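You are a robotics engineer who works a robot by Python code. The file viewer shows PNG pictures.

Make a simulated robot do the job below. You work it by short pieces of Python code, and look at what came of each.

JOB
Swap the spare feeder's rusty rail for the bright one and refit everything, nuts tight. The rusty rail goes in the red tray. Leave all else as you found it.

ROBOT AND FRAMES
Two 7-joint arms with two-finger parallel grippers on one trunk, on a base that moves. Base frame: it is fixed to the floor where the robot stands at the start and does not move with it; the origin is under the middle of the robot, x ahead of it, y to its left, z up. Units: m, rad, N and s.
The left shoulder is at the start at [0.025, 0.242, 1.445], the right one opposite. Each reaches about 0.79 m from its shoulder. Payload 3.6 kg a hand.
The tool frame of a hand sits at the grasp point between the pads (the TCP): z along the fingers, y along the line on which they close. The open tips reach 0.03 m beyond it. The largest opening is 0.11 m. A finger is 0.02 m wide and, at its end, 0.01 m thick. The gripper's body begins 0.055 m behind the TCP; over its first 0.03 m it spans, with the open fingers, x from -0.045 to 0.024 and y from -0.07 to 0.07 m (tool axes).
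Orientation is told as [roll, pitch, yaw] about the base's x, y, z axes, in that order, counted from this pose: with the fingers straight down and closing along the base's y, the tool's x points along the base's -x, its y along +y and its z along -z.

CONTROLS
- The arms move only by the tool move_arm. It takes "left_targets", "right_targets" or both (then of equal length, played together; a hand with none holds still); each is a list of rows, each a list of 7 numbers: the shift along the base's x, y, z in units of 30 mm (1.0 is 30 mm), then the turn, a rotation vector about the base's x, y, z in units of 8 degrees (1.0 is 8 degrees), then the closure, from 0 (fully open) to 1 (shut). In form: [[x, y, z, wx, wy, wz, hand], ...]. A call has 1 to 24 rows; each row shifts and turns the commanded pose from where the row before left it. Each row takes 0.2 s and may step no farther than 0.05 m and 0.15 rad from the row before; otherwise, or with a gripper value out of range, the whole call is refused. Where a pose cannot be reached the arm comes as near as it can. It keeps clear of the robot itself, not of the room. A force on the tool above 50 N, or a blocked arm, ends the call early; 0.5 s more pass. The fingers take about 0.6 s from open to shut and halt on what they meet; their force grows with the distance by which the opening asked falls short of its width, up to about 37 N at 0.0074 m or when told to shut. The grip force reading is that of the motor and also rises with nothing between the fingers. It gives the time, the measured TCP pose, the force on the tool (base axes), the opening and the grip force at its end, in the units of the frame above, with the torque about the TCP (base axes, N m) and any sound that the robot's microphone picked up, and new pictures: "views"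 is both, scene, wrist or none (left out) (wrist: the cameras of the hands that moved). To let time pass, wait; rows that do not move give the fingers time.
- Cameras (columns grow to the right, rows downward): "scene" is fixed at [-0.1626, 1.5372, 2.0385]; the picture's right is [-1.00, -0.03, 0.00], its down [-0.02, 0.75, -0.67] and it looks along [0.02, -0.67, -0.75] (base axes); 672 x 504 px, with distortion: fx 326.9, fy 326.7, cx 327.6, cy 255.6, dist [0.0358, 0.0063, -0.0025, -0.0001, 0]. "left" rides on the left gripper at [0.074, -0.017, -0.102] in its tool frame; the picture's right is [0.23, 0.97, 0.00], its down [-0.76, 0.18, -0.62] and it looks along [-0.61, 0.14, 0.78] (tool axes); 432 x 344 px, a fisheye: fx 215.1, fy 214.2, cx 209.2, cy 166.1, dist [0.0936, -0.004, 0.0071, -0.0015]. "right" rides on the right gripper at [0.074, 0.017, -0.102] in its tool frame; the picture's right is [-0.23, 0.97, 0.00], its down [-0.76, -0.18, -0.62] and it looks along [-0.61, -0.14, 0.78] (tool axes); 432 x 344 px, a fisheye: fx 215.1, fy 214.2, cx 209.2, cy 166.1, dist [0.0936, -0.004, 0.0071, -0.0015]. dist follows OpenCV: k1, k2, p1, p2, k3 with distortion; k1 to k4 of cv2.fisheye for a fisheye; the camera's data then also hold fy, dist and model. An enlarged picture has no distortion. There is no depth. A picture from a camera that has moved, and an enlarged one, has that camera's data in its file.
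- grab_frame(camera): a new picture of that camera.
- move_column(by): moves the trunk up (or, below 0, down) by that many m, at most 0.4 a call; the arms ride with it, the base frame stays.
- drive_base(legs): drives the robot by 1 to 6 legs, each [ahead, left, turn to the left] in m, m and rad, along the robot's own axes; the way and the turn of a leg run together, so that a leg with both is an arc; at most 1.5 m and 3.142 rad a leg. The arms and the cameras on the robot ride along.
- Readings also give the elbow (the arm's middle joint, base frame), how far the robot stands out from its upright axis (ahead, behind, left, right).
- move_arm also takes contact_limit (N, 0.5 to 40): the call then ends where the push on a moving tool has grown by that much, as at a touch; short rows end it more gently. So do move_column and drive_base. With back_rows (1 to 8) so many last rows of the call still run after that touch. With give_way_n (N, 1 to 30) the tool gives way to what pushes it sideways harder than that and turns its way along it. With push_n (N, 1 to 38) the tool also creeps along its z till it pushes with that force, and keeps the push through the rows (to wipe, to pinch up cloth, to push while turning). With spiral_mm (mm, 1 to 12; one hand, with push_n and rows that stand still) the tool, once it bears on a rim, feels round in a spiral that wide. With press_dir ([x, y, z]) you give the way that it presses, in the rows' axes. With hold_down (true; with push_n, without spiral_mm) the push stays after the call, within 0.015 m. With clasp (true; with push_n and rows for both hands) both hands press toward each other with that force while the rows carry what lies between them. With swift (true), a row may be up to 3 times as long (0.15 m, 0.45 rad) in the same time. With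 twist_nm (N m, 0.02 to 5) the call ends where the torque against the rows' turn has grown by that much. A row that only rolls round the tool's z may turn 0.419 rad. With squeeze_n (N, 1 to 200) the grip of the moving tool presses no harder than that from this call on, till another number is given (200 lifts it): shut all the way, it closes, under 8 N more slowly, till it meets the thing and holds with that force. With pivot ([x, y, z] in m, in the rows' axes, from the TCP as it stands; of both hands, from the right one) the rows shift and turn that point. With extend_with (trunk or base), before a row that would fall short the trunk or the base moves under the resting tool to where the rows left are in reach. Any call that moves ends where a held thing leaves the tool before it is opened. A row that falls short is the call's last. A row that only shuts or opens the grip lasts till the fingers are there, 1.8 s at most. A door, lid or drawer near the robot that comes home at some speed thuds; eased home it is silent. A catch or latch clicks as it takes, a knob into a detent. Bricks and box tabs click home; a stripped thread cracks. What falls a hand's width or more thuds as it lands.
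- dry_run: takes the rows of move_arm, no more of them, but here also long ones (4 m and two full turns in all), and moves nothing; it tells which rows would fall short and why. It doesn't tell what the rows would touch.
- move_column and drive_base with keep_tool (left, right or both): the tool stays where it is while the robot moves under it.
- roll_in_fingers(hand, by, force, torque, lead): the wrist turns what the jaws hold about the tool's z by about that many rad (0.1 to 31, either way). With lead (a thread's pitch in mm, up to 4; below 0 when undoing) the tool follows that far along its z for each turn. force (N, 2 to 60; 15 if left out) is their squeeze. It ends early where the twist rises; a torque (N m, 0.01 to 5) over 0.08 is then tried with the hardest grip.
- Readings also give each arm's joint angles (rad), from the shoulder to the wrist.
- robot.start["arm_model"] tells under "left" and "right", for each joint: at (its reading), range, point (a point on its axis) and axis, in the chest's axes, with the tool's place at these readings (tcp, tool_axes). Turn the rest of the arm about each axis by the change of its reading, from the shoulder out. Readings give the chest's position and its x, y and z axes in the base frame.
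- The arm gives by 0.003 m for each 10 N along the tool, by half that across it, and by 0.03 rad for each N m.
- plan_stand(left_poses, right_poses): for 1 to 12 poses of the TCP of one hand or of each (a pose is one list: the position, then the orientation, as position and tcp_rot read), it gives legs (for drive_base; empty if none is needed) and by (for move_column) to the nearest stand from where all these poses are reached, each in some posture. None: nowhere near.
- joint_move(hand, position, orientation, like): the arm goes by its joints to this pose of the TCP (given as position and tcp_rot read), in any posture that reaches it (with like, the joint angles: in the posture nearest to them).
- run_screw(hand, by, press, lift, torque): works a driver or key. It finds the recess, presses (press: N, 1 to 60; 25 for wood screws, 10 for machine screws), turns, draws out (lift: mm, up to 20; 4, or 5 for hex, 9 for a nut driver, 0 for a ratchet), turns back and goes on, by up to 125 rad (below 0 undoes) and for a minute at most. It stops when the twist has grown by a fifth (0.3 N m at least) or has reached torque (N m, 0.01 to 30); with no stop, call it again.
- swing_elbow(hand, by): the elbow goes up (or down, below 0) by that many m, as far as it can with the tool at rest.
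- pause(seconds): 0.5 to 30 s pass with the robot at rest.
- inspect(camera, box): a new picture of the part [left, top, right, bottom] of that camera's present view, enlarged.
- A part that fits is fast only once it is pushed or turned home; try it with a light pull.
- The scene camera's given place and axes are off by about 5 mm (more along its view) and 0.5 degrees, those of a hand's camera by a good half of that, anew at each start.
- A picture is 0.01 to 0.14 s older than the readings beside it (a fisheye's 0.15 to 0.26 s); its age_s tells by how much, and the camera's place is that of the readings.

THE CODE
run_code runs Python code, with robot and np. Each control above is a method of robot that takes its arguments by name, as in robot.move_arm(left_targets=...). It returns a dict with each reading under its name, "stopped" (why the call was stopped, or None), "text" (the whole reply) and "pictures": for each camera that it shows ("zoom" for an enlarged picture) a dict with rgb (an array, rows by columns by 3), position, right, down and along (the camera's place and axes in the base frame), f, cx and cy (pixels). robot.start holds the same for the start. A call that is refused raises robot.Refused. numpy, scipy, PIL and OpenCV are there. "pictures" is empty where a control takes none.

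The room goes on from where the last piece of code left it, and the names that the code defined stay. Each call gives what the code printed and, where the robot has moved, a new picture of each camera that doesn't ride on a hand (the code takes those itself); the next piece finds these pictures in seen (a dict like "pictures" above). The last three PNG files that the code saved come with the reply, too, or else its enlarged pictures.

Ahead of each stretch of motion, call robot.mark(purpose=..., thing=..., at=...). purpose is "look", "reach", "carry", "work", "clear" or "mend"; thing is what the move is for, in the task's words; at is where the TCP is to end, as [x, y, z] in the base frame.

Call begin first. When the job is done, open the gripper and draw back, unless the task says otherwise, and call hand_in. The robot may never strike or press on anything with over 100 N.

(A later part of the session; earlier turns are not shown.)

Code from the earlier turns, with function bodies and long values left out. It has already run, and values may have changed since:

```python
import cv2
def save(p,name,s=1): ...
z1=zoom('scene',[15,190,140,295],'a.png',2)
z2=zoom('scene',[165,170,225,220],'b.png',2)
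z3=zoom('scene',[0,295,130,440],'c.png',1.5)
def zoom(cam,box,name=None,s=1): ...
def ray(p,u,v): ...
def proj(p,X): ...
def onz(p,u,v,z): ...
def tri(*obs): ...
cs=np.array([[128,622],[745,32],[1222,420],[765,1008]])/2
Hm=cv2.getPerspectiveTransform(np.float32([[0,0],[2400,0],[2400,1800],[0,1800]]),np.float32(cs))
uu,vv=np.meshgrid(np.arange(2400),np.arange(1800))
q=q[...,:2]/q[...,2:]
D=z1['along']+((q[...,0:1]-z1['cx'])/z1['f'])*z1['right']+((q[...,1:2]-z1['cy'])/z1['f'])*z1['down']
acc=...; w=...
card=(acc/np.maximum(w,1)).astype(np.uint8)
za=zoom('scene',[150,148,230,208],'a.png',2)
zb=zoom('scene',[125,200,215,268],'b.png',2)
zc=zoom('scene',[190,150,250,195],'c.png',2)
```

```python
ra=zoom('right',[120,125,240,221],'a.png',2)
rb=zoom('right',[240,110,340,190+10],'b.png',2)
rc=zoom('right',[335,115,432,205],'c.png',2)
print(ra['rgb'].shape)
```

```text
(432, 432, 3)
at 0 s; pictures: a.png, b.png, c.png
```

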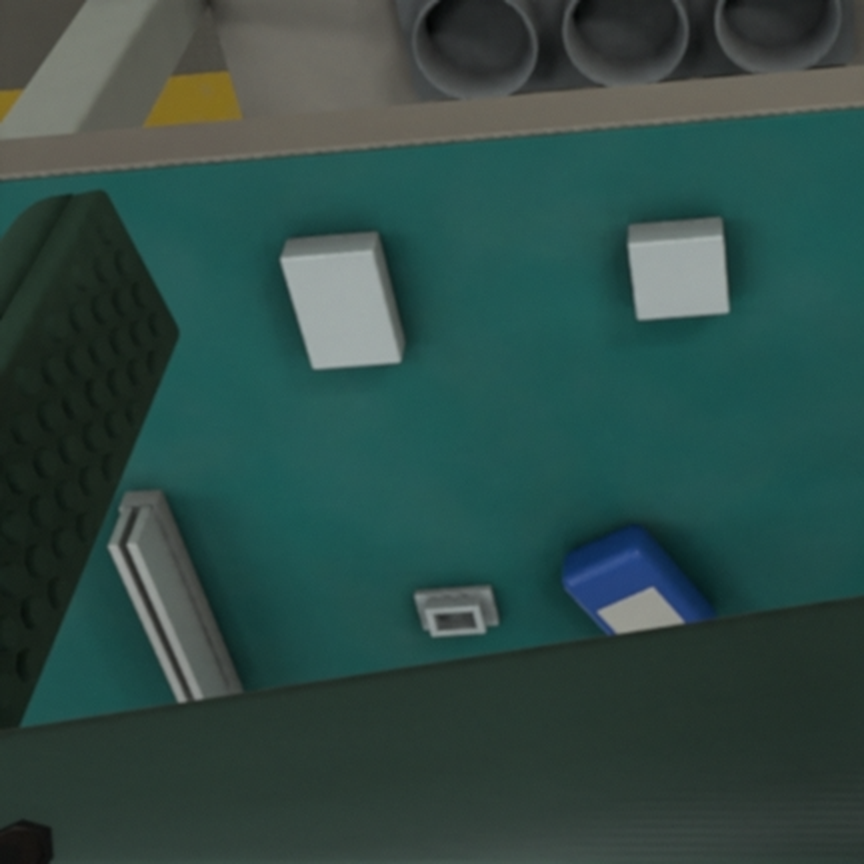

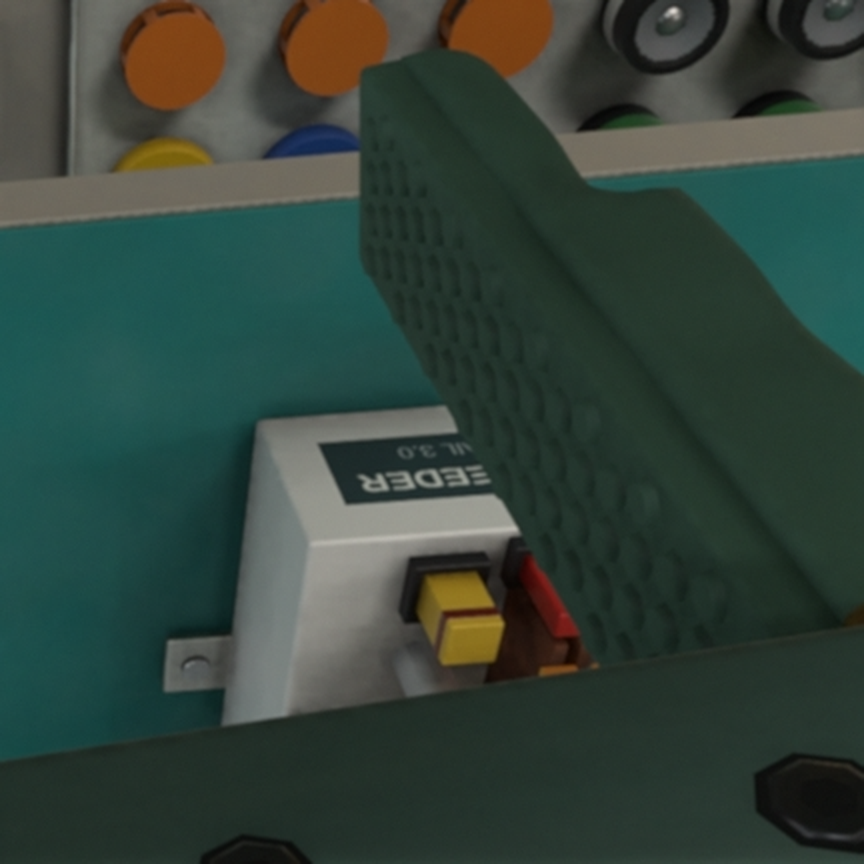

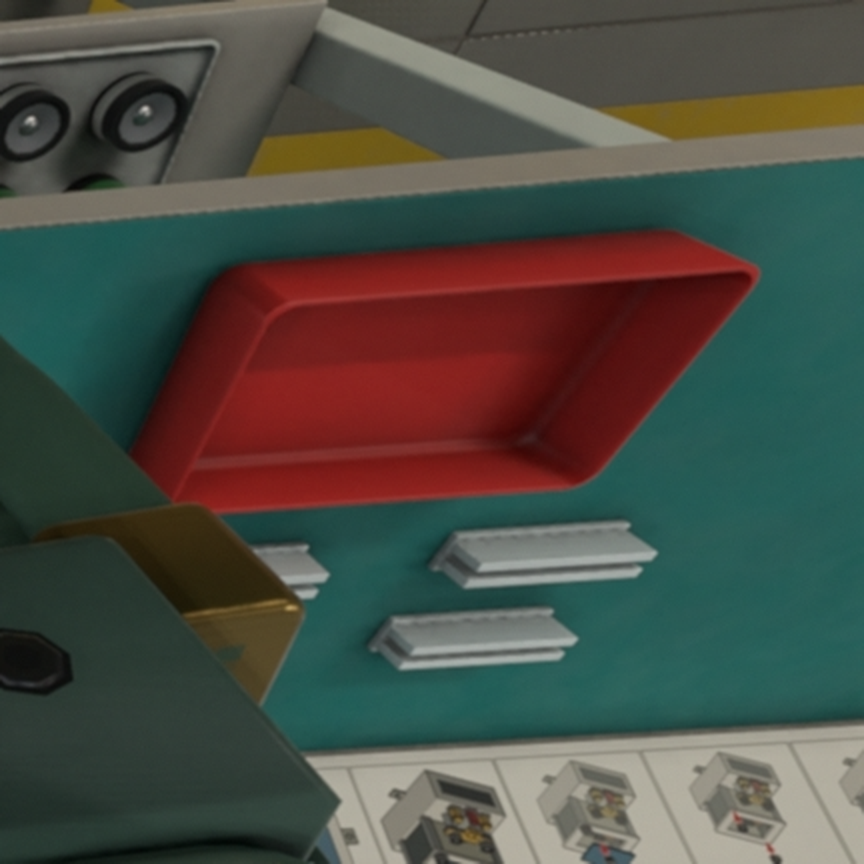

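```python
np.set_printoptions(precision=4,suppress=True,linewidth=150)
def T2(*o): return tri(*[(p,(u+.5)/2-.5,(v+.5)/2-.5) for p,u,v in o])
def Z2(p,u,v,z): return onz(p,(u+.5)/2-.5,(v+.5)/2-.5,z)
print('base top',T2((z2,978,473),(rb,310,543)))
print('base bot',T2((z2,1030,628),(rb,258,422)))
for a,b in [((835,800),(628,240)),((800,862),(724,236)),((700,853),(729,313)),((735,794),(637,320))]: print('blk',T2((zc,*a),(ra,*b)))
print('blk bottom',T2((zc,805,894),(ra,722,217)))
print('blk2',T2((zc,985,583),(ra,281,258)),T2((zc,950,641),(ra,378,251)),T2((zc,957,672),(ra,377,232)))
print('tray',T2((zb,965,662),(rc,758,272)),T2((zb,1152,335),(rc,272,310)))
print('yellow sensor',T2((z2,886,462),(rb,442,627)))
```

```text
base top (array([ 0.5969, -0.0563,  0.8067]), [0.0109, 0.0109])
base bot (array([ 0.598 , -0.0565,  0.7471]), [0.0117, 0.0117])
blk (array([ 0.5387, -0.199 ,  0.7594]), [0.0117, 0.0117])
blk (array([ 0.5427, -0.1697,  0.76  ]), [0.0126, 0.0126])
blk (array([ 0.5716, -0.1735,  0.7604]), [0.0123, 0.0123])
blk (array([ 0.5686, -0.2028,  0.7593]), [0.0121, 0.0121])
blk bottom (array([ 0.5439, -0.1702,  0.7479]), [0.0122, 0.0122])
blk2 (array([ 0.5189, -0.305 ,  0.7606]), [0.0126, 0.0126]) (array([ 0.5225, -0.2744,  0.7617]), [0.0128, 0.0128]) (array([ 0.5239, -0.2775,  0.7482]), [0.0126, 0.0126])
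tray (array([0.6075, 0.3451, 0.7777]), [0.012, 0.012]) (array([0.5858, 0.1743, 0.7786]), [0.0102, 0.0102])
yellow sensor (array([ 0.6104, -0.0296,  0.8317]), [0.0112, 0.0112])
at 0 s; pictures: none, as the robot has not moved
```

```python
print(proj(z2,[[0.4103,0.280,1.026],[0.4103,0.160,1.026]])*2)
la=zoom('left',[150,120,270,215],'a.png',2)
lb=zoom('left',[0,70,140,210],'b.png',2)
zr=zoom('scene',[215,110,275,170],'c.png',2)
```

```text
[[1099.0221  588.3046]
 [1217.475   289.1739]]
at 0 s; pictures: a.png, b.png, c.png
```

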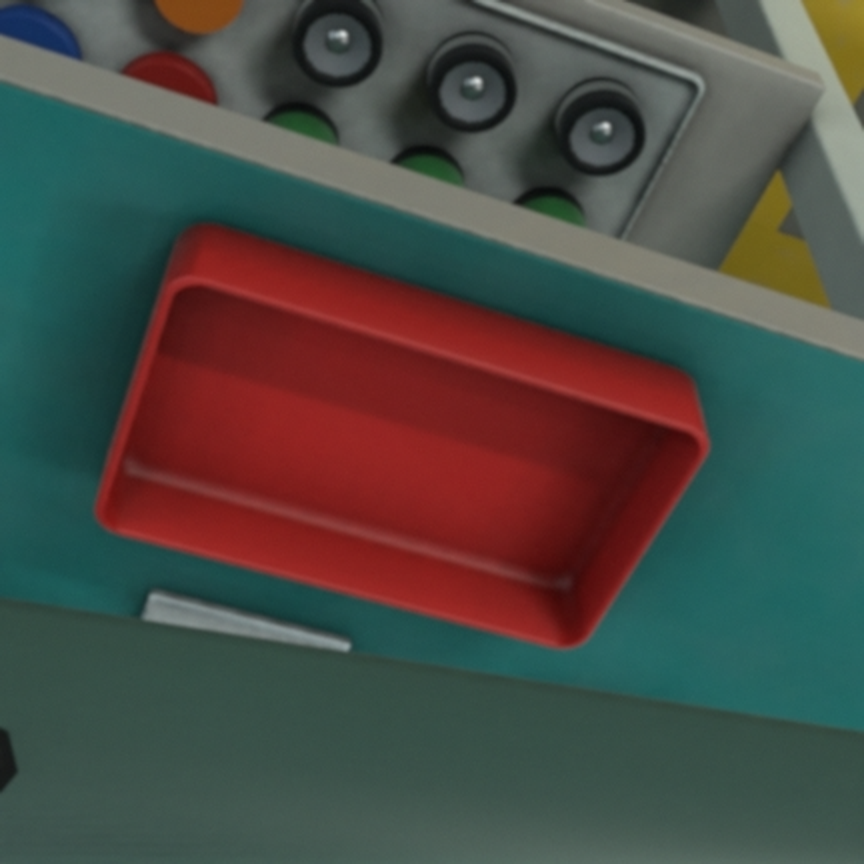

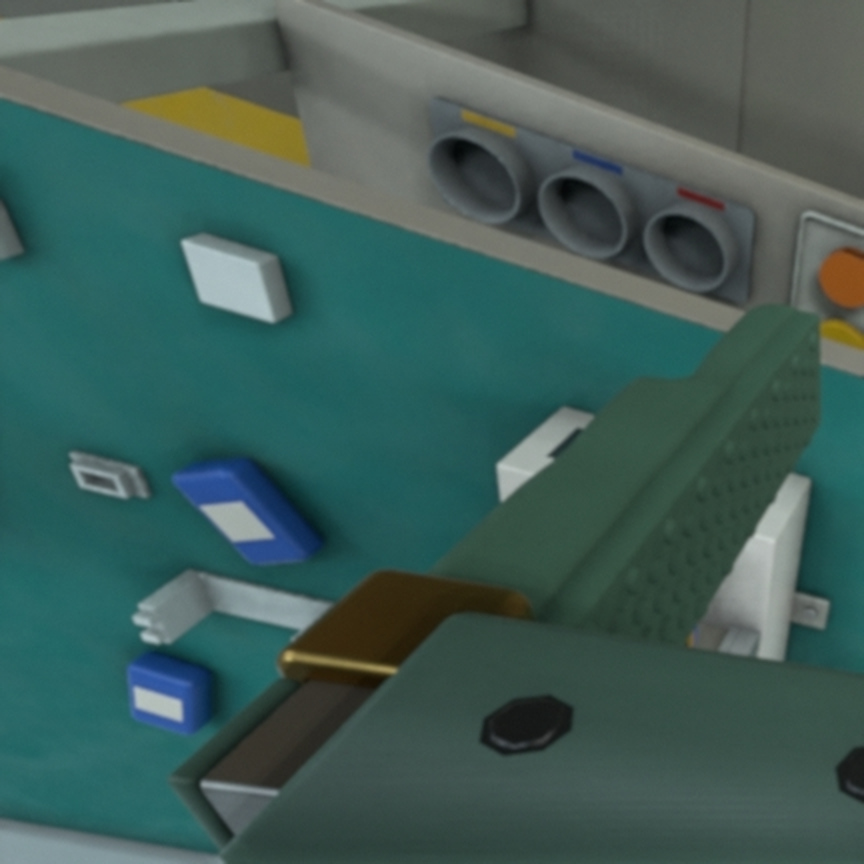

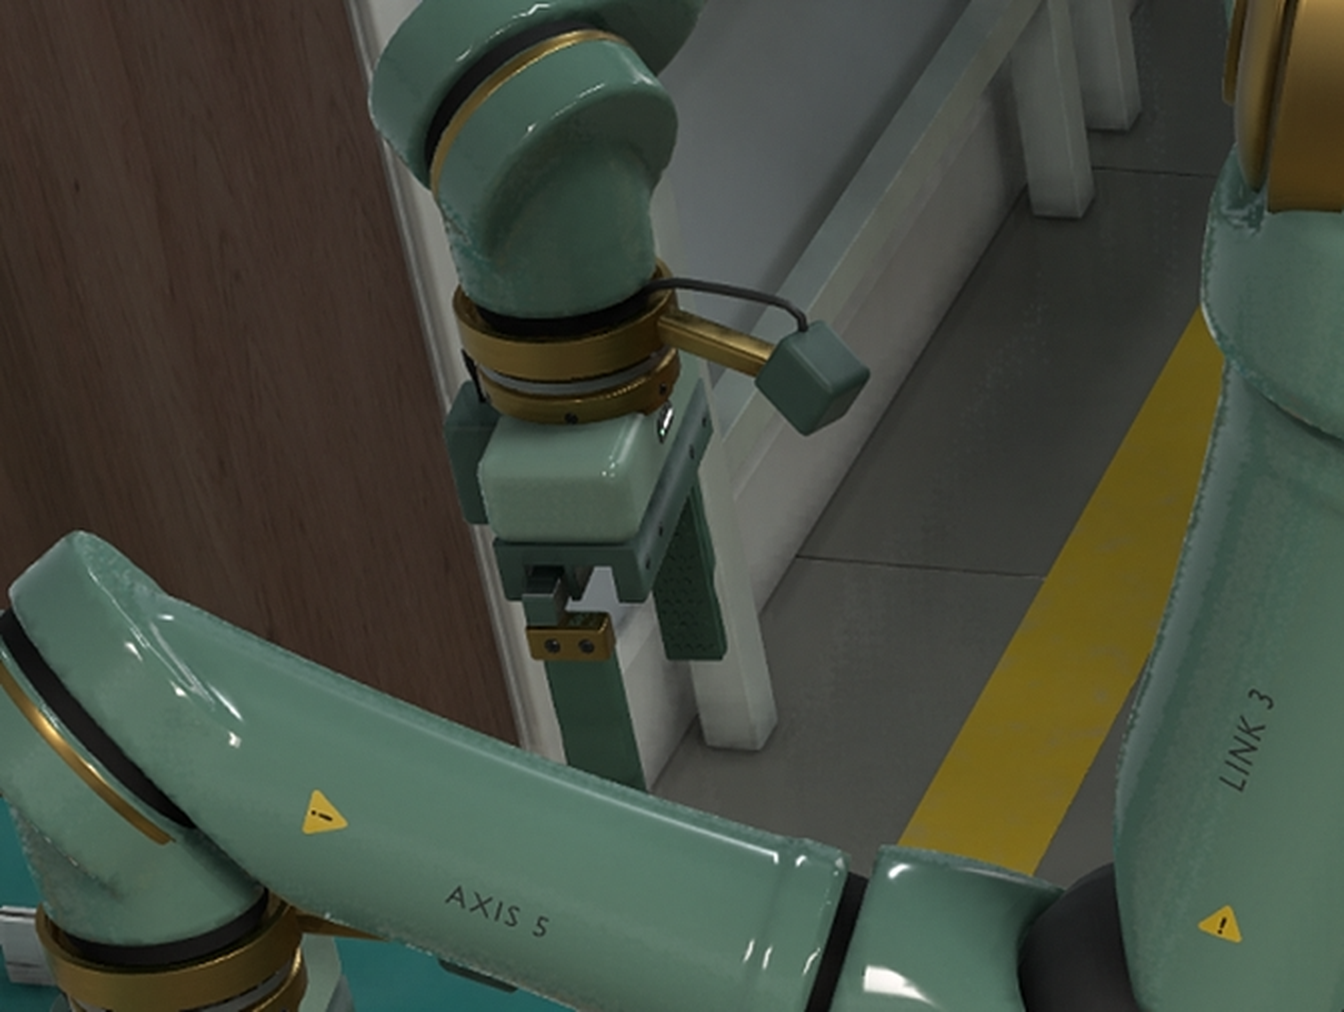

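```python
from scipy.spatial.transform import Rotation as Rot
from scipy.optimize import least_squares
for p in (z1,z2,z3,za,zb,zc,zr): p['cam']='scene'
for p in (ra,rb,rc): p['cam']='right'
for p in (la,lb): p['cam']='left'
for p in (ra,rb,rc,la,lb,z2,zc): print(p['cam'],p['position'],p['along'],p['f'],p['cx'],p['cy'])
```

```text
right [ 0.3081 -0.1362  1.1474] [ 0.6063 -0.1436 -0.7822] 736.7 324.0 190.1
right [ 0.3081 -0.1362  1.1474] [ 0.6063 -0.1436 -0.7822] 804.9 -116.2 263.2
right [ 0.3081 -0.1362  1.1474] [ 0.6063 -0.1436 -0.7822] 540.6 -345.3 237.7
left [0.3368 0.1987 1.1584] [ 0.6071  0.1417 -0.7819] 749.6 212.9 210.8
left [0.3368 0.1987 1.1584] [ 0.6071  0.1417 -0.7819] 420.6 571.1 290.6
scene [-0.1626  1.5372  2.0385] [ 0.0169 -0.6659 -0.7459] 3318.2 1669.6 861.3
scene [-0.1626  1.5372  2.0385] [ 0.0169 -0.6659 -0.7459] 3688.2 1540.0 1182.0
at 0 s; pictures: none, as the robot has not moved
```

```python
CAL={c:np.zeros(6) for c in ('scene','left','right')}
def cor(p,cal=None):
    c=(cal or CAL)[p['cam']]
    R=np.stack([p['right'],p['down'],p['along']],1)
    U,_,Vt=np.linalg.svd(R); R=U@Vt
    q=dict(p); q['position']=np.array(p['position'])+R@c[3:]
    R2=R@Rot.from_rotvec(c[:3]).as_matrix()
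    q['right'],q['down'],q['along']=R2.T
    return q
OBS=[]  # name,pic,u,v
def ob(name,p,u,v,s=2): OBS.append((name,p,(u+.5)/s-.5,(v+.5)/s-.5))
KN={}
ob('bt',z2,978,473);ob('bt',rb,310,543);ob('bt',lb,498,465)
ob('bb',z2,1030,628);ob('bb',rb,258,422);ob('bb',lb,565,407)
ob('bb2',z2,862,895);ob('bb2',lb,810,478)
for i,(a,b,c) in enumerate([((835,800),(628,240),(181,242)),((800,862),(724,236),(259,266)),((700,853),(729,313),(274,324)),((735,794),(637,320),(200,302))]):
    ob('k%d'%i,zc,*a);ob('k%d'%i,ra,*b);ob('k%d'%i,lb,*c)
ob('m0',zc,985,583);ob('m0',ra,281,258);ob('m1',zc,950,641);ob('m1',ra,378,251)
ob('t0',zb,965,662);ob('t0',rc,758,272);ob('t0',la,706,438)
ob('t1',zb,1152,335);ob('t1',rc,272,310);ob('t1',la,178,283)
ob('t2',zb,686,632);ob('t2',rc,585,486);ob('t2',la,578,646)
ob('tab',z2,530,876);ob('tab',lb,812,608)
ob('f1',z2,1181,608);KN['f1']=np.array([0.4103,0.279,1.026])
ob('f2',zr,697,659);KN['f2']=np.array([0.3816,-0.209,1.0153])
def BA(obs=None,kn=None,prior=None,verbose=True,sig=1.0):
    obs=obs or OBS; kn=KN if kn is None else kn
    names=sorted({o[0] for o in obs}); cams=['scene','left','right']
    X0=[]
    for n in names:
        oo=[(cor(p),u,v) for m,p,u,v in obs if m==n]
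        X0.append(kn[n] if n in kn else tri(*oo)[0])
    x0=np.concatenate([CAL[c] for c in cams]+X0)
    ps={'scene':[.009]*3+[.005,.005,.01],'left':[.005]*3+[.003]*3,'right':[.005]*3+[.003]*3}
    def res(x):
        cal={c:x[6*i:6*i+6] for i,c in enumerate(cams)}; P=dict(zip(names,x[18:].reshape(-1,3)))
        r=[]; cc={}
        for n,p,u,v in obs:
            if id(p) not in cc: cc[id(p)]=cor(p,cal)
            r+=list((proj(cc[id(p)],P[n])[0]-[u,v])/sig)
        for c in cams: r+=list(cal[c]/ps[c])
        for n in names:
            if n in kn: r+=list((P[n]-kn[n])/0.001)
        return np.array(r)
    s=least_squares(res,x0,x_scale=0.001,loss='soft_l1')
    cal={c:s.x[6*i:6*i+6] for i,c in enumerate(cams)}; P=dict(zip(names,s.x[18:].reshape(-1,3)))
    if verbose:
        print(cal); r=s.fun[:2*len(obs)].reshape(-1,2)
        for n in names: print(n,P[n],[round(float(np.hypot(*r[i])),1) for i,o in enumerate(obs) if o[0]==n])
    return cal,P
cal,P=BA(); CAL.update(cal)
def ortho(pics,z,xr,yr,res=0.0007,grid=0.05):
    xs=np.arange(xr[1],xr[0],-res); ys=np.arange(yr[1],yr[0],-res)
    Y,X=np.meshgrid(ys,xs); W=np.stack([X,Y,np.full_like(X,z)],-1).reshape(-1,3)
    out=np.zeros(X.shape+(3,),np.uint8)
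    for p in pics:
        uv=proj(cor(p),W).reshape(X.shape+(2,)).astype(np.float32); h,w=p['rgb'].shape[:2]
        m=(uv[...,0]>1)&(uv[...,0]<w-2)&(uv[...,1]>1)&(uv[...,1]<h-2)
        out[m]=cv2.remap(p['rgb'],uv[...,0],uv[...,1],cv2.INTER_CUBIC)[m]
    if grid:
        ov=out.copy()
        for x in np.arange(np.ceil(xr[0]/grid)*grid,xr[1],grid):
            r=int(round((xr[1]-x)/res)); cv2.line(ov,(0,r),(out.shape[1],r),(255,255,0),1); cv2.putText(out,'%.3f'%x,(2,r-2),0,0.45,(255,255,0),1);cv2.putText(ov,'%.3f'%x,(2,r-2),0,0.45,(255,255,0),1)
        for y in np.arange(np.ceil(yr[0]/grid)*grid,yr[1],grid):
            c=int(round((yr[1]-y)/res)); cv2.line(ov,(c,0),(c,out.shape[0]),(255,255,0),1); cv2.putText(out,'%.3f'%y,(c+2,12),0,0.45,(255,255,0),1);cv2.putText(ov,'%.3f'%y,(c+2,12),0,0.45,(255,255,0),1)
        out=cv2.addWeighted(out,0.7,ov,0.3,0)
    return out
zw=zoom('scene',[100,140,260,290]); zw['cam']='scene'
save(ortho([zw,za,zb,zc,z2],0.75,(0.42,1.15),(-0.55,0.6)),'a.png')
```

```text
{'scene': array([ 0.003 , -0.0093, -0.0028, -0.0021, -0.0007,  0.0003]), 'left': array([-0.0044,  0.0012,  0.0027, -0.0015, -0.0008,  0.0042]), 'right': array([ 0.0013,  0.005 , -0.0044,  0.0006,  0.0003, -0.0063])}
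bb [ 0.6097 -0.0519  0.7501] [0.3, 0.0, 0.5]
bb2 [0.6259 0.0734 0.7505] [0.3, 0.8]
bt [ 0.6094 -0.0517  0.8091] [0.7, 0.5, 0.5]
f1 [0.4104 0.2792 1.0258] [0.1]
f2 [ 0.3814 -0.2092  1.0155] [0.2]
k0 [ 0.5523 -0.1979  0.7609] [0.4, 1.5, 0.6]
k1 [ 0.5559 -0.1678  0.7615] [1.0, 0.3, 1.0]
k2 [ 0.5855 -0.172   0.7613] [0.7, 0.5, 0.5]
k3 [ 0.5828 -0.2023  0.7599] [0.8, 0.3, 1.3]
m0 [ 0.5338 -0.3074  0.7601] [0.0, 0.0]
m1 [ 0.5369 -0.2757  0.7617] [0.3, 0.4]
t0 [0.614  0.3541 0.7854] [2.6, 0.5, 0.9]
t1 [0.5941 0.1824 0.7847] [1.3, 1.9, 0.5]
t2 [0.7176 0.3423 0.7848] [0.3, 0.9, 0.4]
tab [0.7226 0.0746 0.7565] [0.5, 2.9]
at 0 s; pictures: a.png
```

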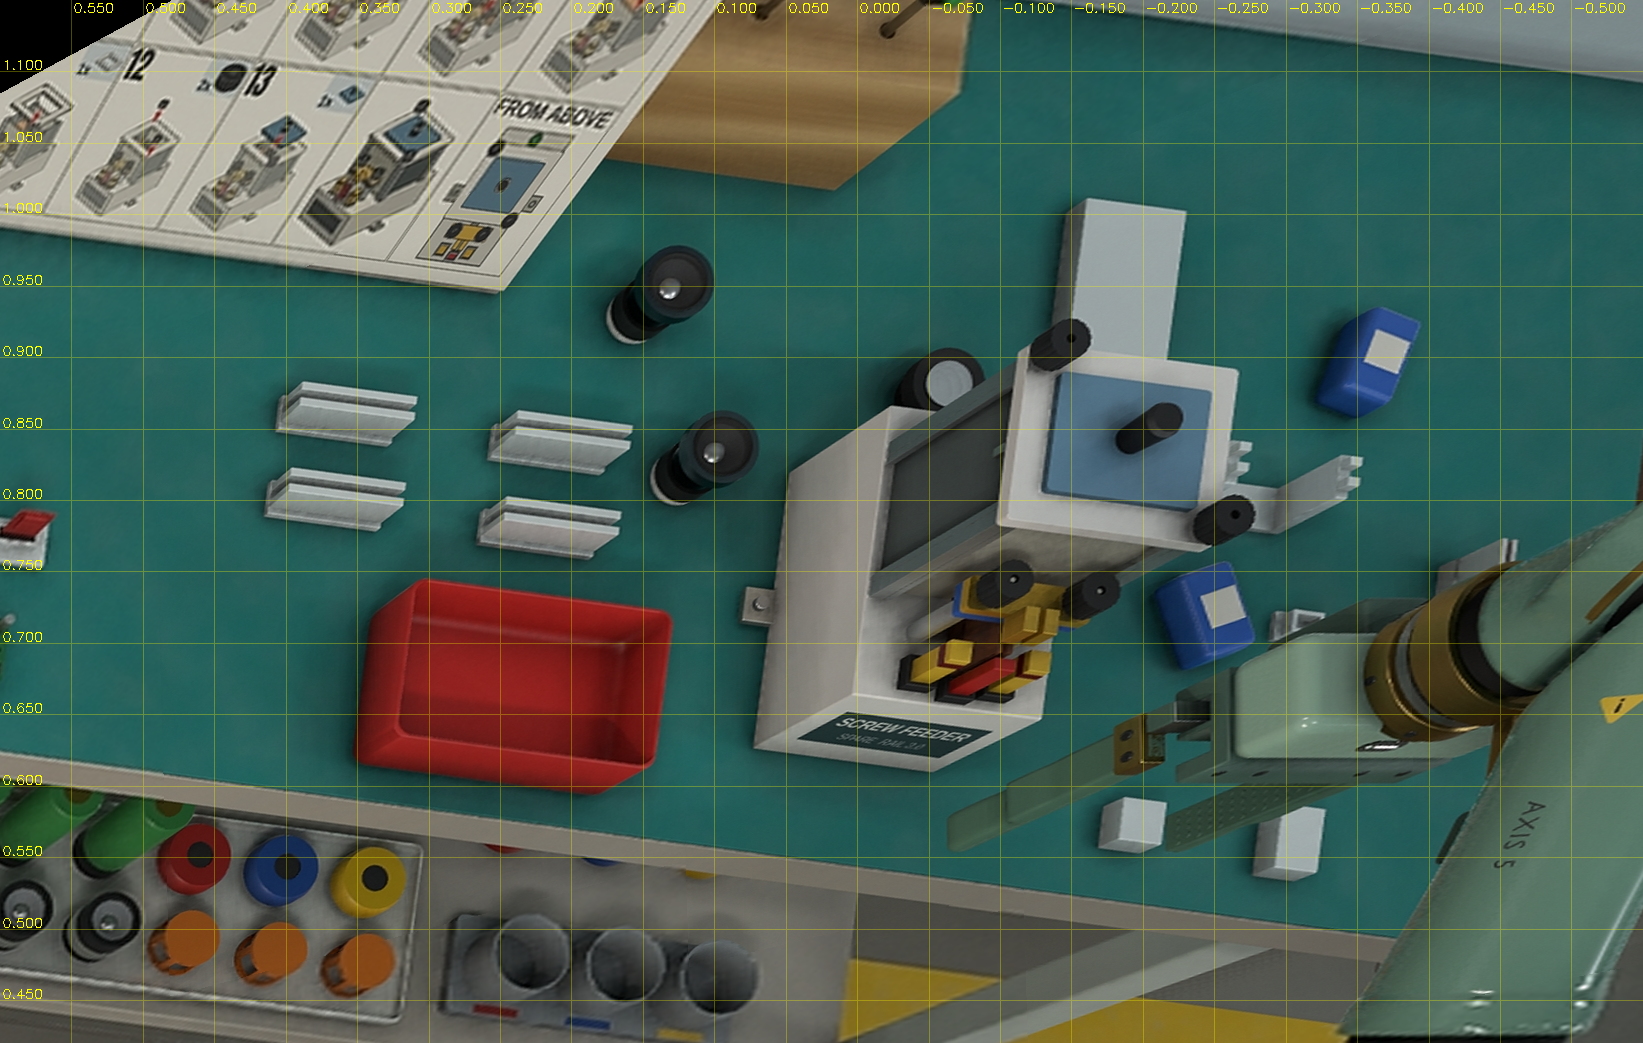

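```python
_zoom=zoom
def zoom(cam,box,name=None,s=1):
    p=_zoom(cam,box,name,s); p['cam']=cam; return p
FA=-0.1286; FO=np.array([0.6178,0.0108,0.])
def RZ(a): return Rot.from_euler('z',a).as_matrix()
FO=FO+RZ(FA)@[0.096,0,0]
def toF(X): return (np.array(X)-FO)@RZ(FA)
def toW(F): return FO+np.array(F,float)@RZ(FA).T
def onF(p,u,v,ax,val,s=2):
    o,d=ray(cor(p),(u+.5)/s-.5,(v+.5)/s-.5); o=toF(o); d=d@RZ(FA)
    return o+d*(val-o[ax])/d[ax]
print('base corners top',[onF(z2,*a,2,0.81) for a in [(978,473),(806,742),(177,672)]])
print('base corners bot',[onF(z2,*a,2,0.75) for a in [(1030,628),(862,895),(247,826)]])
print('knob top',onF(z2,413,297,1,0))
print('red top',onF(z2,838,522,1,0))
for z in (0.85,0.86,0.87): print('front nuts',z,onF(z2,653,506,2,z),onF(z2,737,388,2,z))
for z in (0.89,0.90,0.91): print('top nuts',z,onF(z2,170,418,2,z),onF(z2,660,211,2,z))
for z in (0.88,0.89): print('frame',z,[onF(z2,*a,2,z) for a in [(150,478),(522,516),(718,236),(358,201)]])
for z in (0.88,0.89): print('lid',z,[onF(z2,*a,2,z) for a in [(237,434),(485,458),(624,261),(384,236)]])
zd=zoom('scene',[190,182,214,206],'a.png',2)
ze=zoom('scene',[168,176,200,206],'b.png',2)
print(zd['rgb'].shape)
```

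```text
base corners top [array([-0.0965, -0.0621,  0.81  ]), array([-0.0972,  0.0647,  0.81  ]), array([0.0974, 0.0633, 0.81  ])]
base corners bot [array([-0.0957, -0.0634,  0.75  ]), array([-0.0954,  0.0625,  0.75  ]), array([0.0991, 0.0616, 0.75  ])]
knob top [0.0209 0.     0.9051]
red top [-0.0874  0.      0.8381]
front nuts 0.85 [-0.0409  0.0153  0.85  ] [-0.0414 -0.0415  0.85  ]
front nuts 0.86 [-0.0495  0.027   0.86  ] [-0.05   -0.0293  0.86  ]
front nuts 0.87 [-0.0581  0.0388  0.87  ] [-0.0586 -0.017   0.87  ]
top nuts 0.89 [0.0778 0.0457 0.89  ] [-0.0175 -0.0697  0.89  ]
top nuts 0.9 [0.0678 0.0576 0.9   ] [-0.0266 -0.0568  0.9   ]
top nuts 0.91 [0.0579 0.0695 0.91  ] [-0.0357 -0.0439  0.91  ]
frame 0.88 [array([0.0801, 0.0607, 0.88  ]), array([-0.0321,  0.0606,  0.88  ]), array([-0.0307, -0.0735,  0.88  ]), array([ 0.0827, -0.0735,  0.88  ])]
frame 0.89 [array([0.0702, 0.0724, 0.89  ]), array([-0.041 ,  0.0722,  0.89  ]), array([-0.0396, -0.0607,  0.89  ]), array([ 0.0728, -0.0606,  0.89  ])]
lid 0.88 [array([0.0652, 0.0378, 0.88  ]), array([-0.01  ,  0.0372,  0.88  ]), array([-0.0085, -0.0575,  0.88  ]), array([ 0.067 , -0.0582,  0.88  ])]
lid 0.89 [array([0.0554, 0.0497, 0.89  ]), array([-0.0191,  0.0491,  0.89  ]), array([-0.0176, -0.0449,  0.89  ]), array([ 0.0573, -0.0455,  0.89  ])]
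(506, 672, 3)
at 0 s; pictures: a.png, b.png
```

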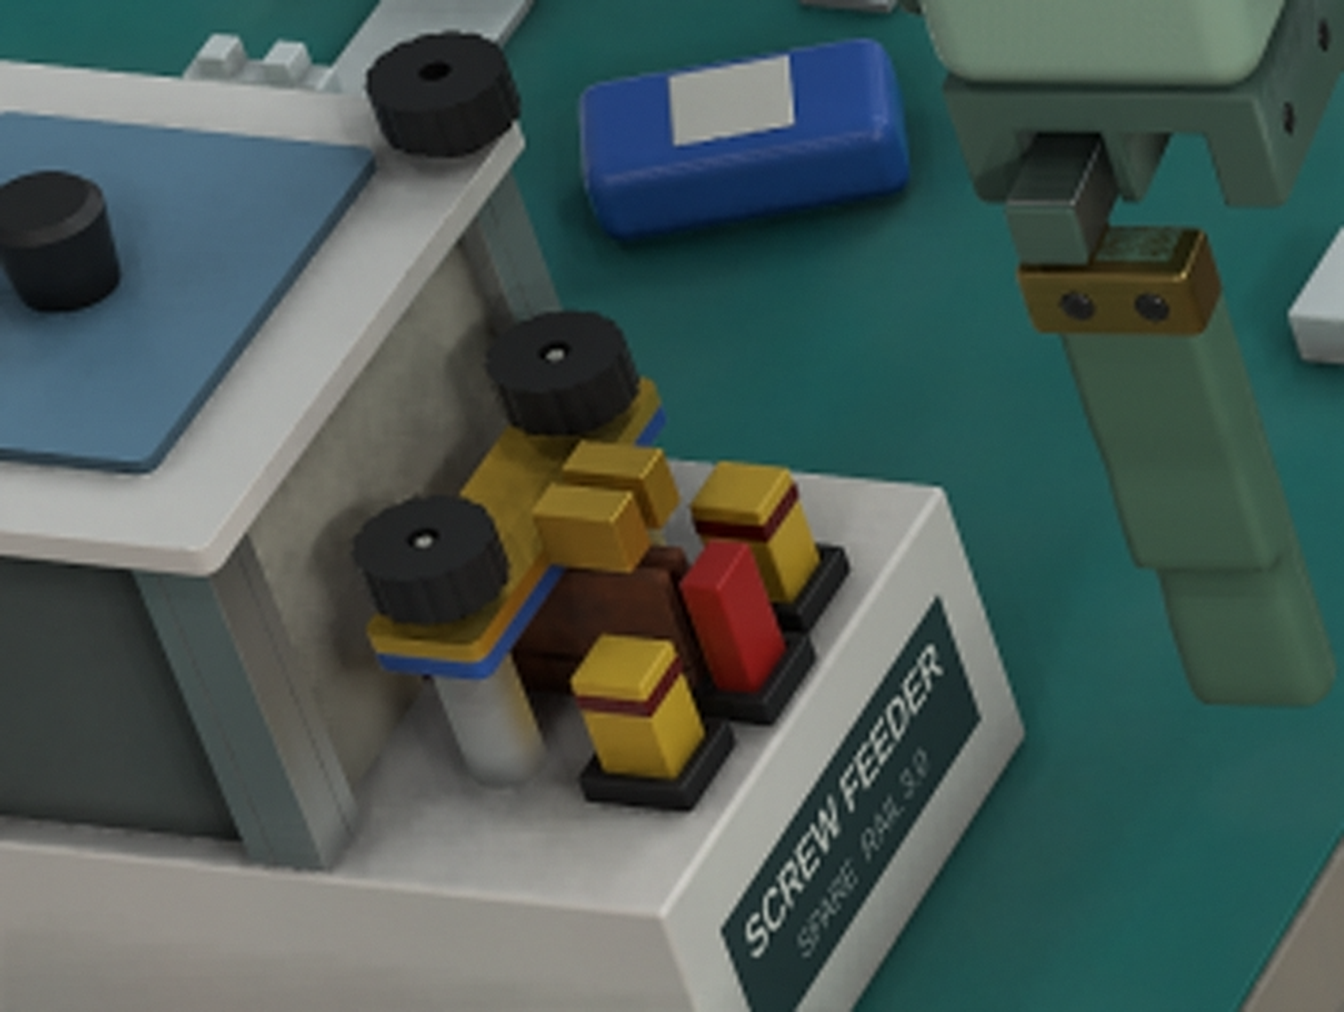

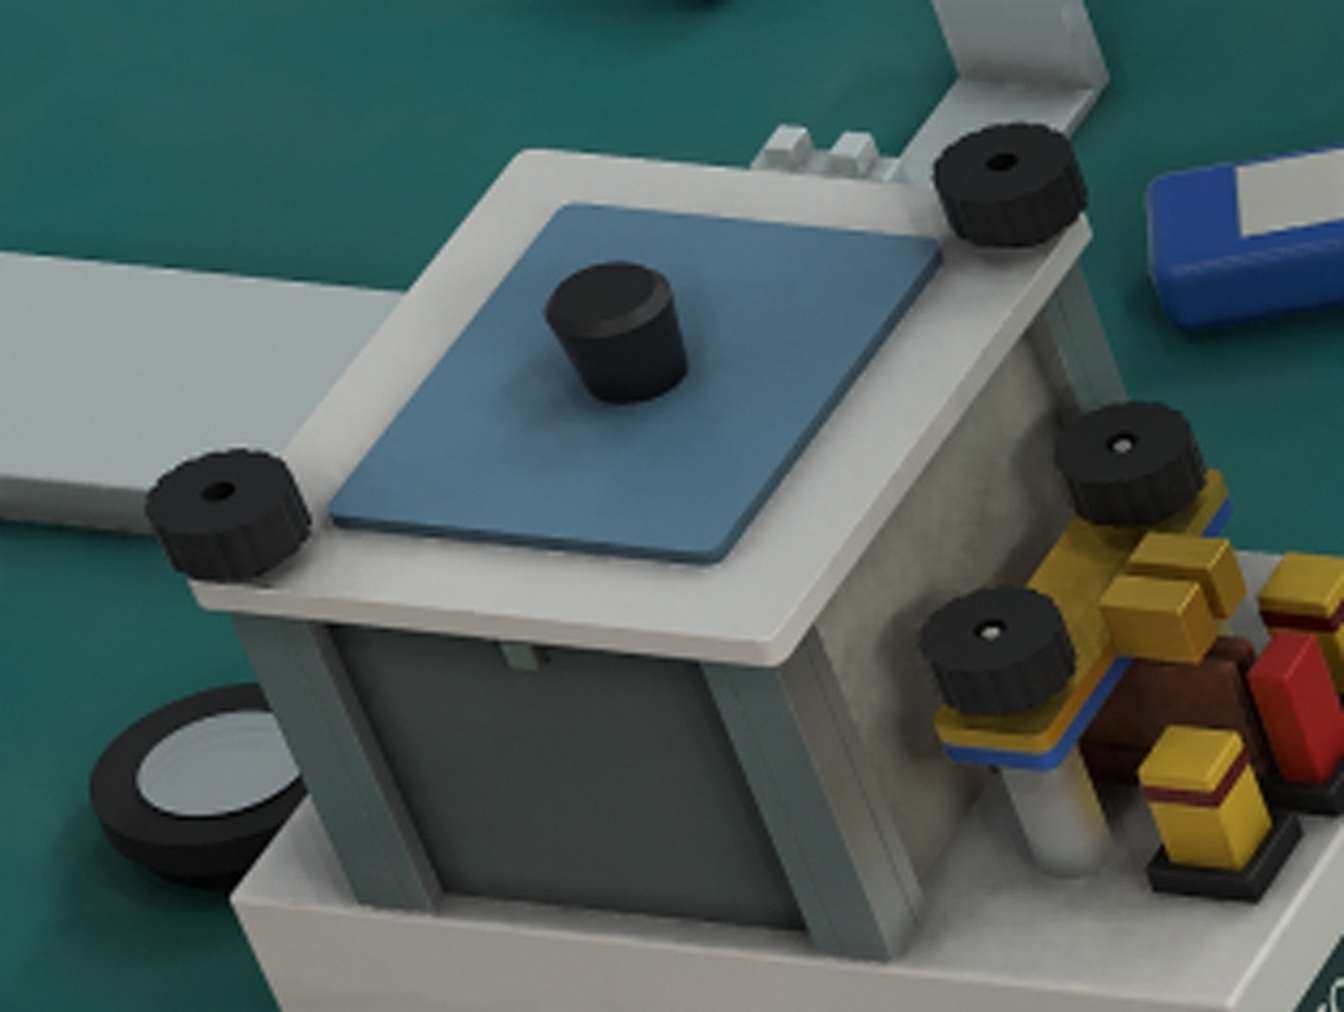

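```python
zs=zoom('scene',[160,160,380,350],'a.png',2)
def pose(u,v,z,yaw=0): return list(toW([u,v,z]))+[0,0,FA+yaw]
L=[pose(0.068,0.057,0.92),pose(0.034,0.223,0.83),pose(-0.03,0,0.89,np.pi/2),pose(0,0,0.86),pose(-0.08,0.25,0.8)]
Rr=[pose(0.02,0,0.92),pose(-0.05,-0.028,0.88),pose(0.107,-0.227,0.82),pose(-0.12,-0.2,0.79),pose(0.03,-0.39,0.79),pose(0,0,0.86)]
r=robot.plan_stand(left_poses=L,right_poses=Rr); print(r['text'] if isinstance(r,dict) else r)
```

```text
legs: [[0.3, 0.0, 0.0]]
by: -0.3
at 0 s; pictures: scene, a.png
```

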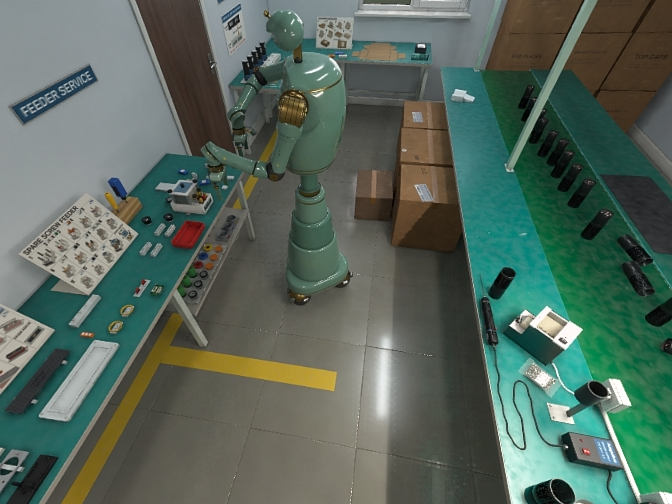

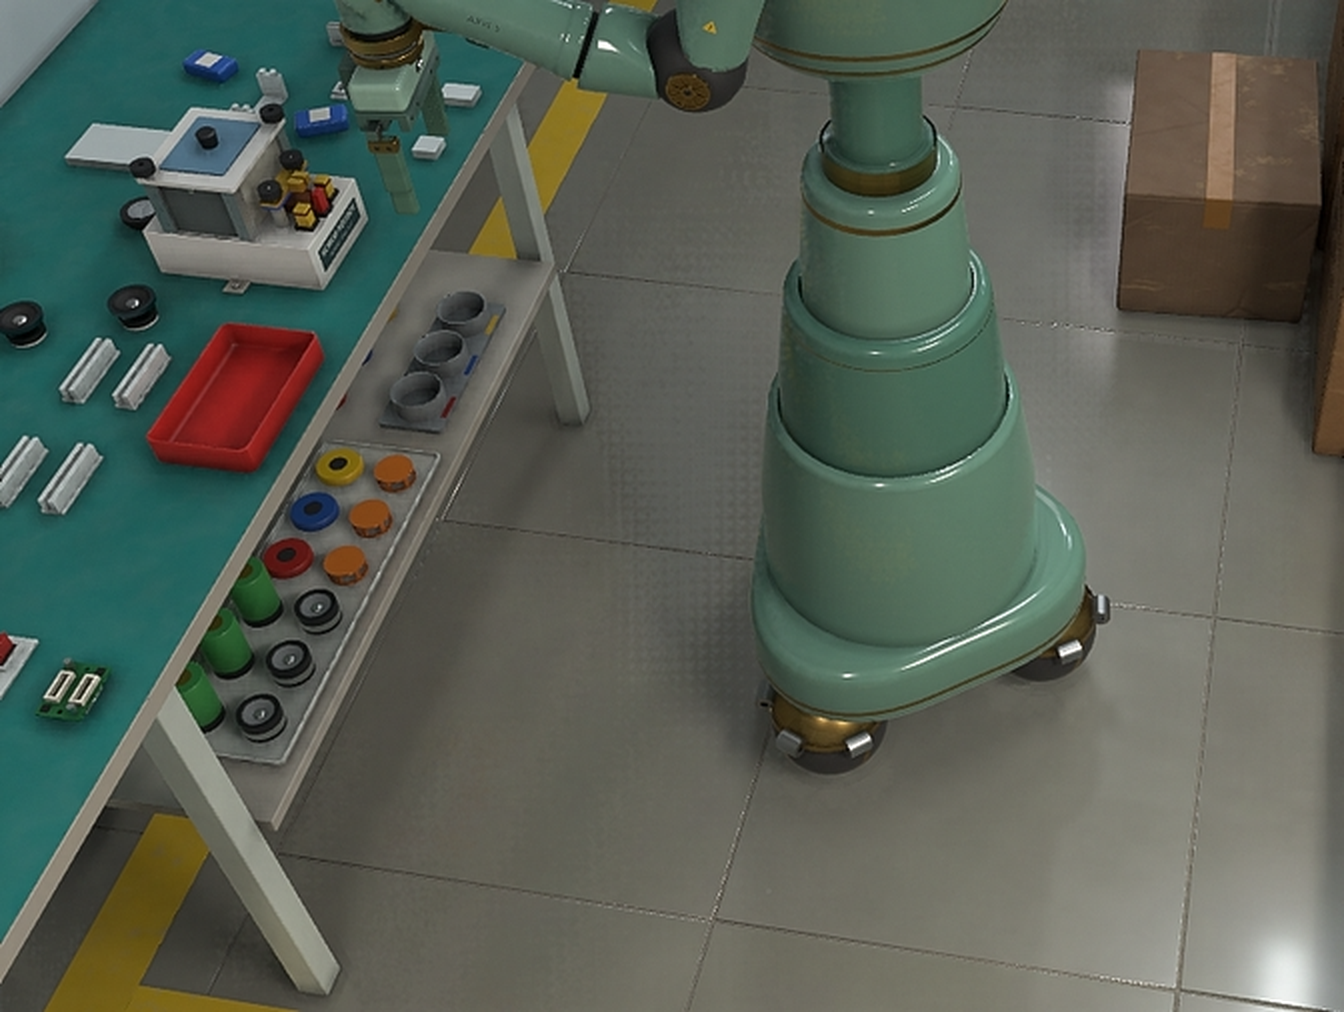

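```python
print('robot in F',toF([0,0,0]))
print('leg feet',onF(zs,328,995,2,0),onF(zs,584,424,2,0))
print('shelf',[onF(zs,275,825,2,z) for z in (0.35,0.4,0.45)],[onF(zs,556,265,2,z) for z in (0.35,0.4,0.45)])
print('bench edge',onF(zs,400,265,2,0.75),onF(zs,150,715,2,0.75))
print('wheel',onz(cor(zs),414,366,0.07),'skirt front',onz(cor(zs),376,300,0.2),onz(cor(zs),382,330,0.2))
print('torso',[onz(cor(zs),378,8,z) for z in (1.05,1.1)])
```

```text
robot in F [-0.7073 -0.0899  0.    ]
leg feet [-0.086  0.548  0.   ] [-0.0917 -0.4746  0.    ]
shelf [array([-0.1117,  0.5121,  0.35  ]), array([-0.1399,  0.5387,  0.4   ]), array([-0.1681,  0.5654,  0.45  ])] [array([-0.1142, -0.4643,  0.35  ]), array([-0.1423, -0.4087,  0.4   ]), array([-0.1704, -0.3531,  0.45  ])]
bench edge [-0.1635  0.0081  0.75  ] [-0.1771  0.6354  0.75  ]
wheel [0.0953 0.185  0.07  ] skirt front [0.2006 0.0627 0.2   ] [0.1727 0.1631 0.2   ]
torso [array([ 0.1207, -0.0182,  1.05  ]), array([0.1065, 0.0604, 1.1   ])]
at 0 s; pictures: none, as the robot has not moved
```

```python
tgt=toW([-0.44,-0.03,0]); d=tgt[:2]-np.array([-0.0026,-0.0008]); th=FA-0.001
leg=(RZ(-(0.001+th/2))[:2,:2]@d)/np.sinc(th/2/np.pi)
print(leg)
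robot.mark(purpose='reach',thing='spare feeder',at=[float(x) for x in toW([-0.058,-0.184,1.045])])
S=robot.drive_base(legs=[[float(leg[0]),float(leg[1]),float(th)]]); print(S['text'])
def grab(c,name=None,s=2):
    p=robot.grab_frame(camera=c)['pictures'][c]; p['cam']=c
    if name: save(p,name,s)
    return p
gl=grab('left','a.png'); gr=grab('right','b.png')
```

```text
[0.2734 0.0435]
time: 3.8
left_position: [0.7163, 0.1843, 1.057]
left_tcp_rot: [0.001, 0.001, -0.134]
left_ft_force: [0.3, -0.5, 1.0]
left_wrist_torque: [-0.02, -0.01, 0.0]
left_width: 0.1101
left_grip_force: 0.0
left_joint angles: [0.283, -0.087, -0.002, 1.73, 1.023, -2.66, 1.101]
left_elbow: [0.4466, 0.2231, 1.1555]
right_position: [0.6395, -0.1763, 1.0445]
right_tcp_rot: [-0.001, 0.0, -0.135]
right_ft_force: [-0.2, -0.1, 1.1]
right_wrist_torque: [0.0, -0.01, 0.03]
right_width: 0.1099
right_grip_force: 0.0
right_joint angles: [1.218, 0.621, -1.789, 1.78, -2.391, 1.457, -2.299]
right_elbow: [0.4988, -0.4093, 1.3439]
trunk travel left (down, up): [-0.559, 0.205]
robot x, y, heading: [0.2825, 0.0249, -0.131]
stands out: [0.467, 0.323, 0.299, 0.469]
chest position: [0.2878, 0.0255, 1.4458]
chest axes: [[0.9908, -0.1347, -0.0131], [0.1347, 0.9909, 0.0001], [0.0129, -0.0018, 0.9999]]
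at 4 s; pictures: scene, a.png, b.png
```

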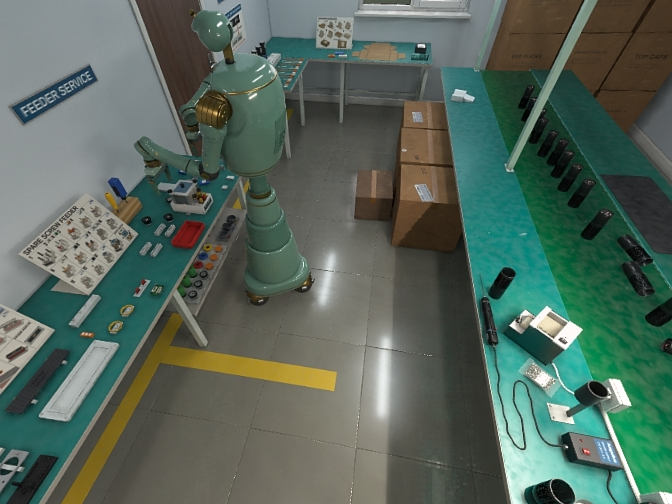

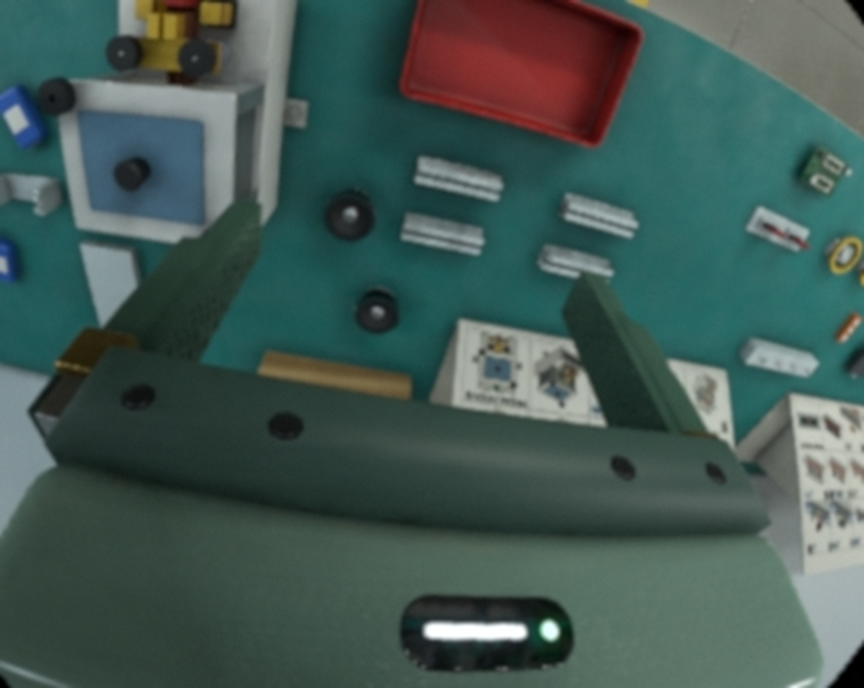

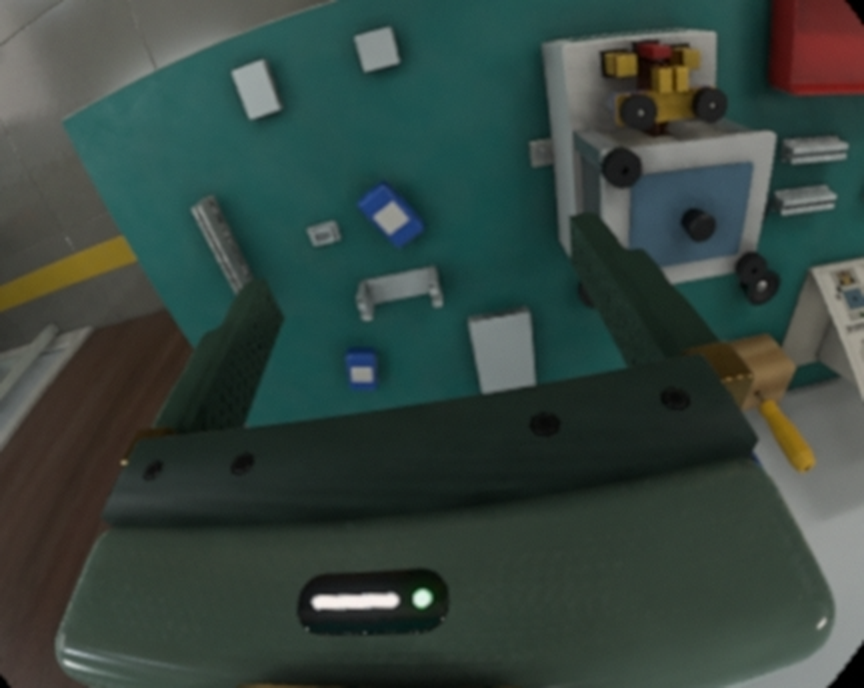

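```python
l1=zoom('left',[10,0,150,135],'a.png',3)
r1=zoom('right',[260,5,400,150],'b.png',3)
r2=zoom('right',[85,60,285,210],'c.png',3)
```

```text
at 4 s; pictures: a.png, b.png, c.png
```

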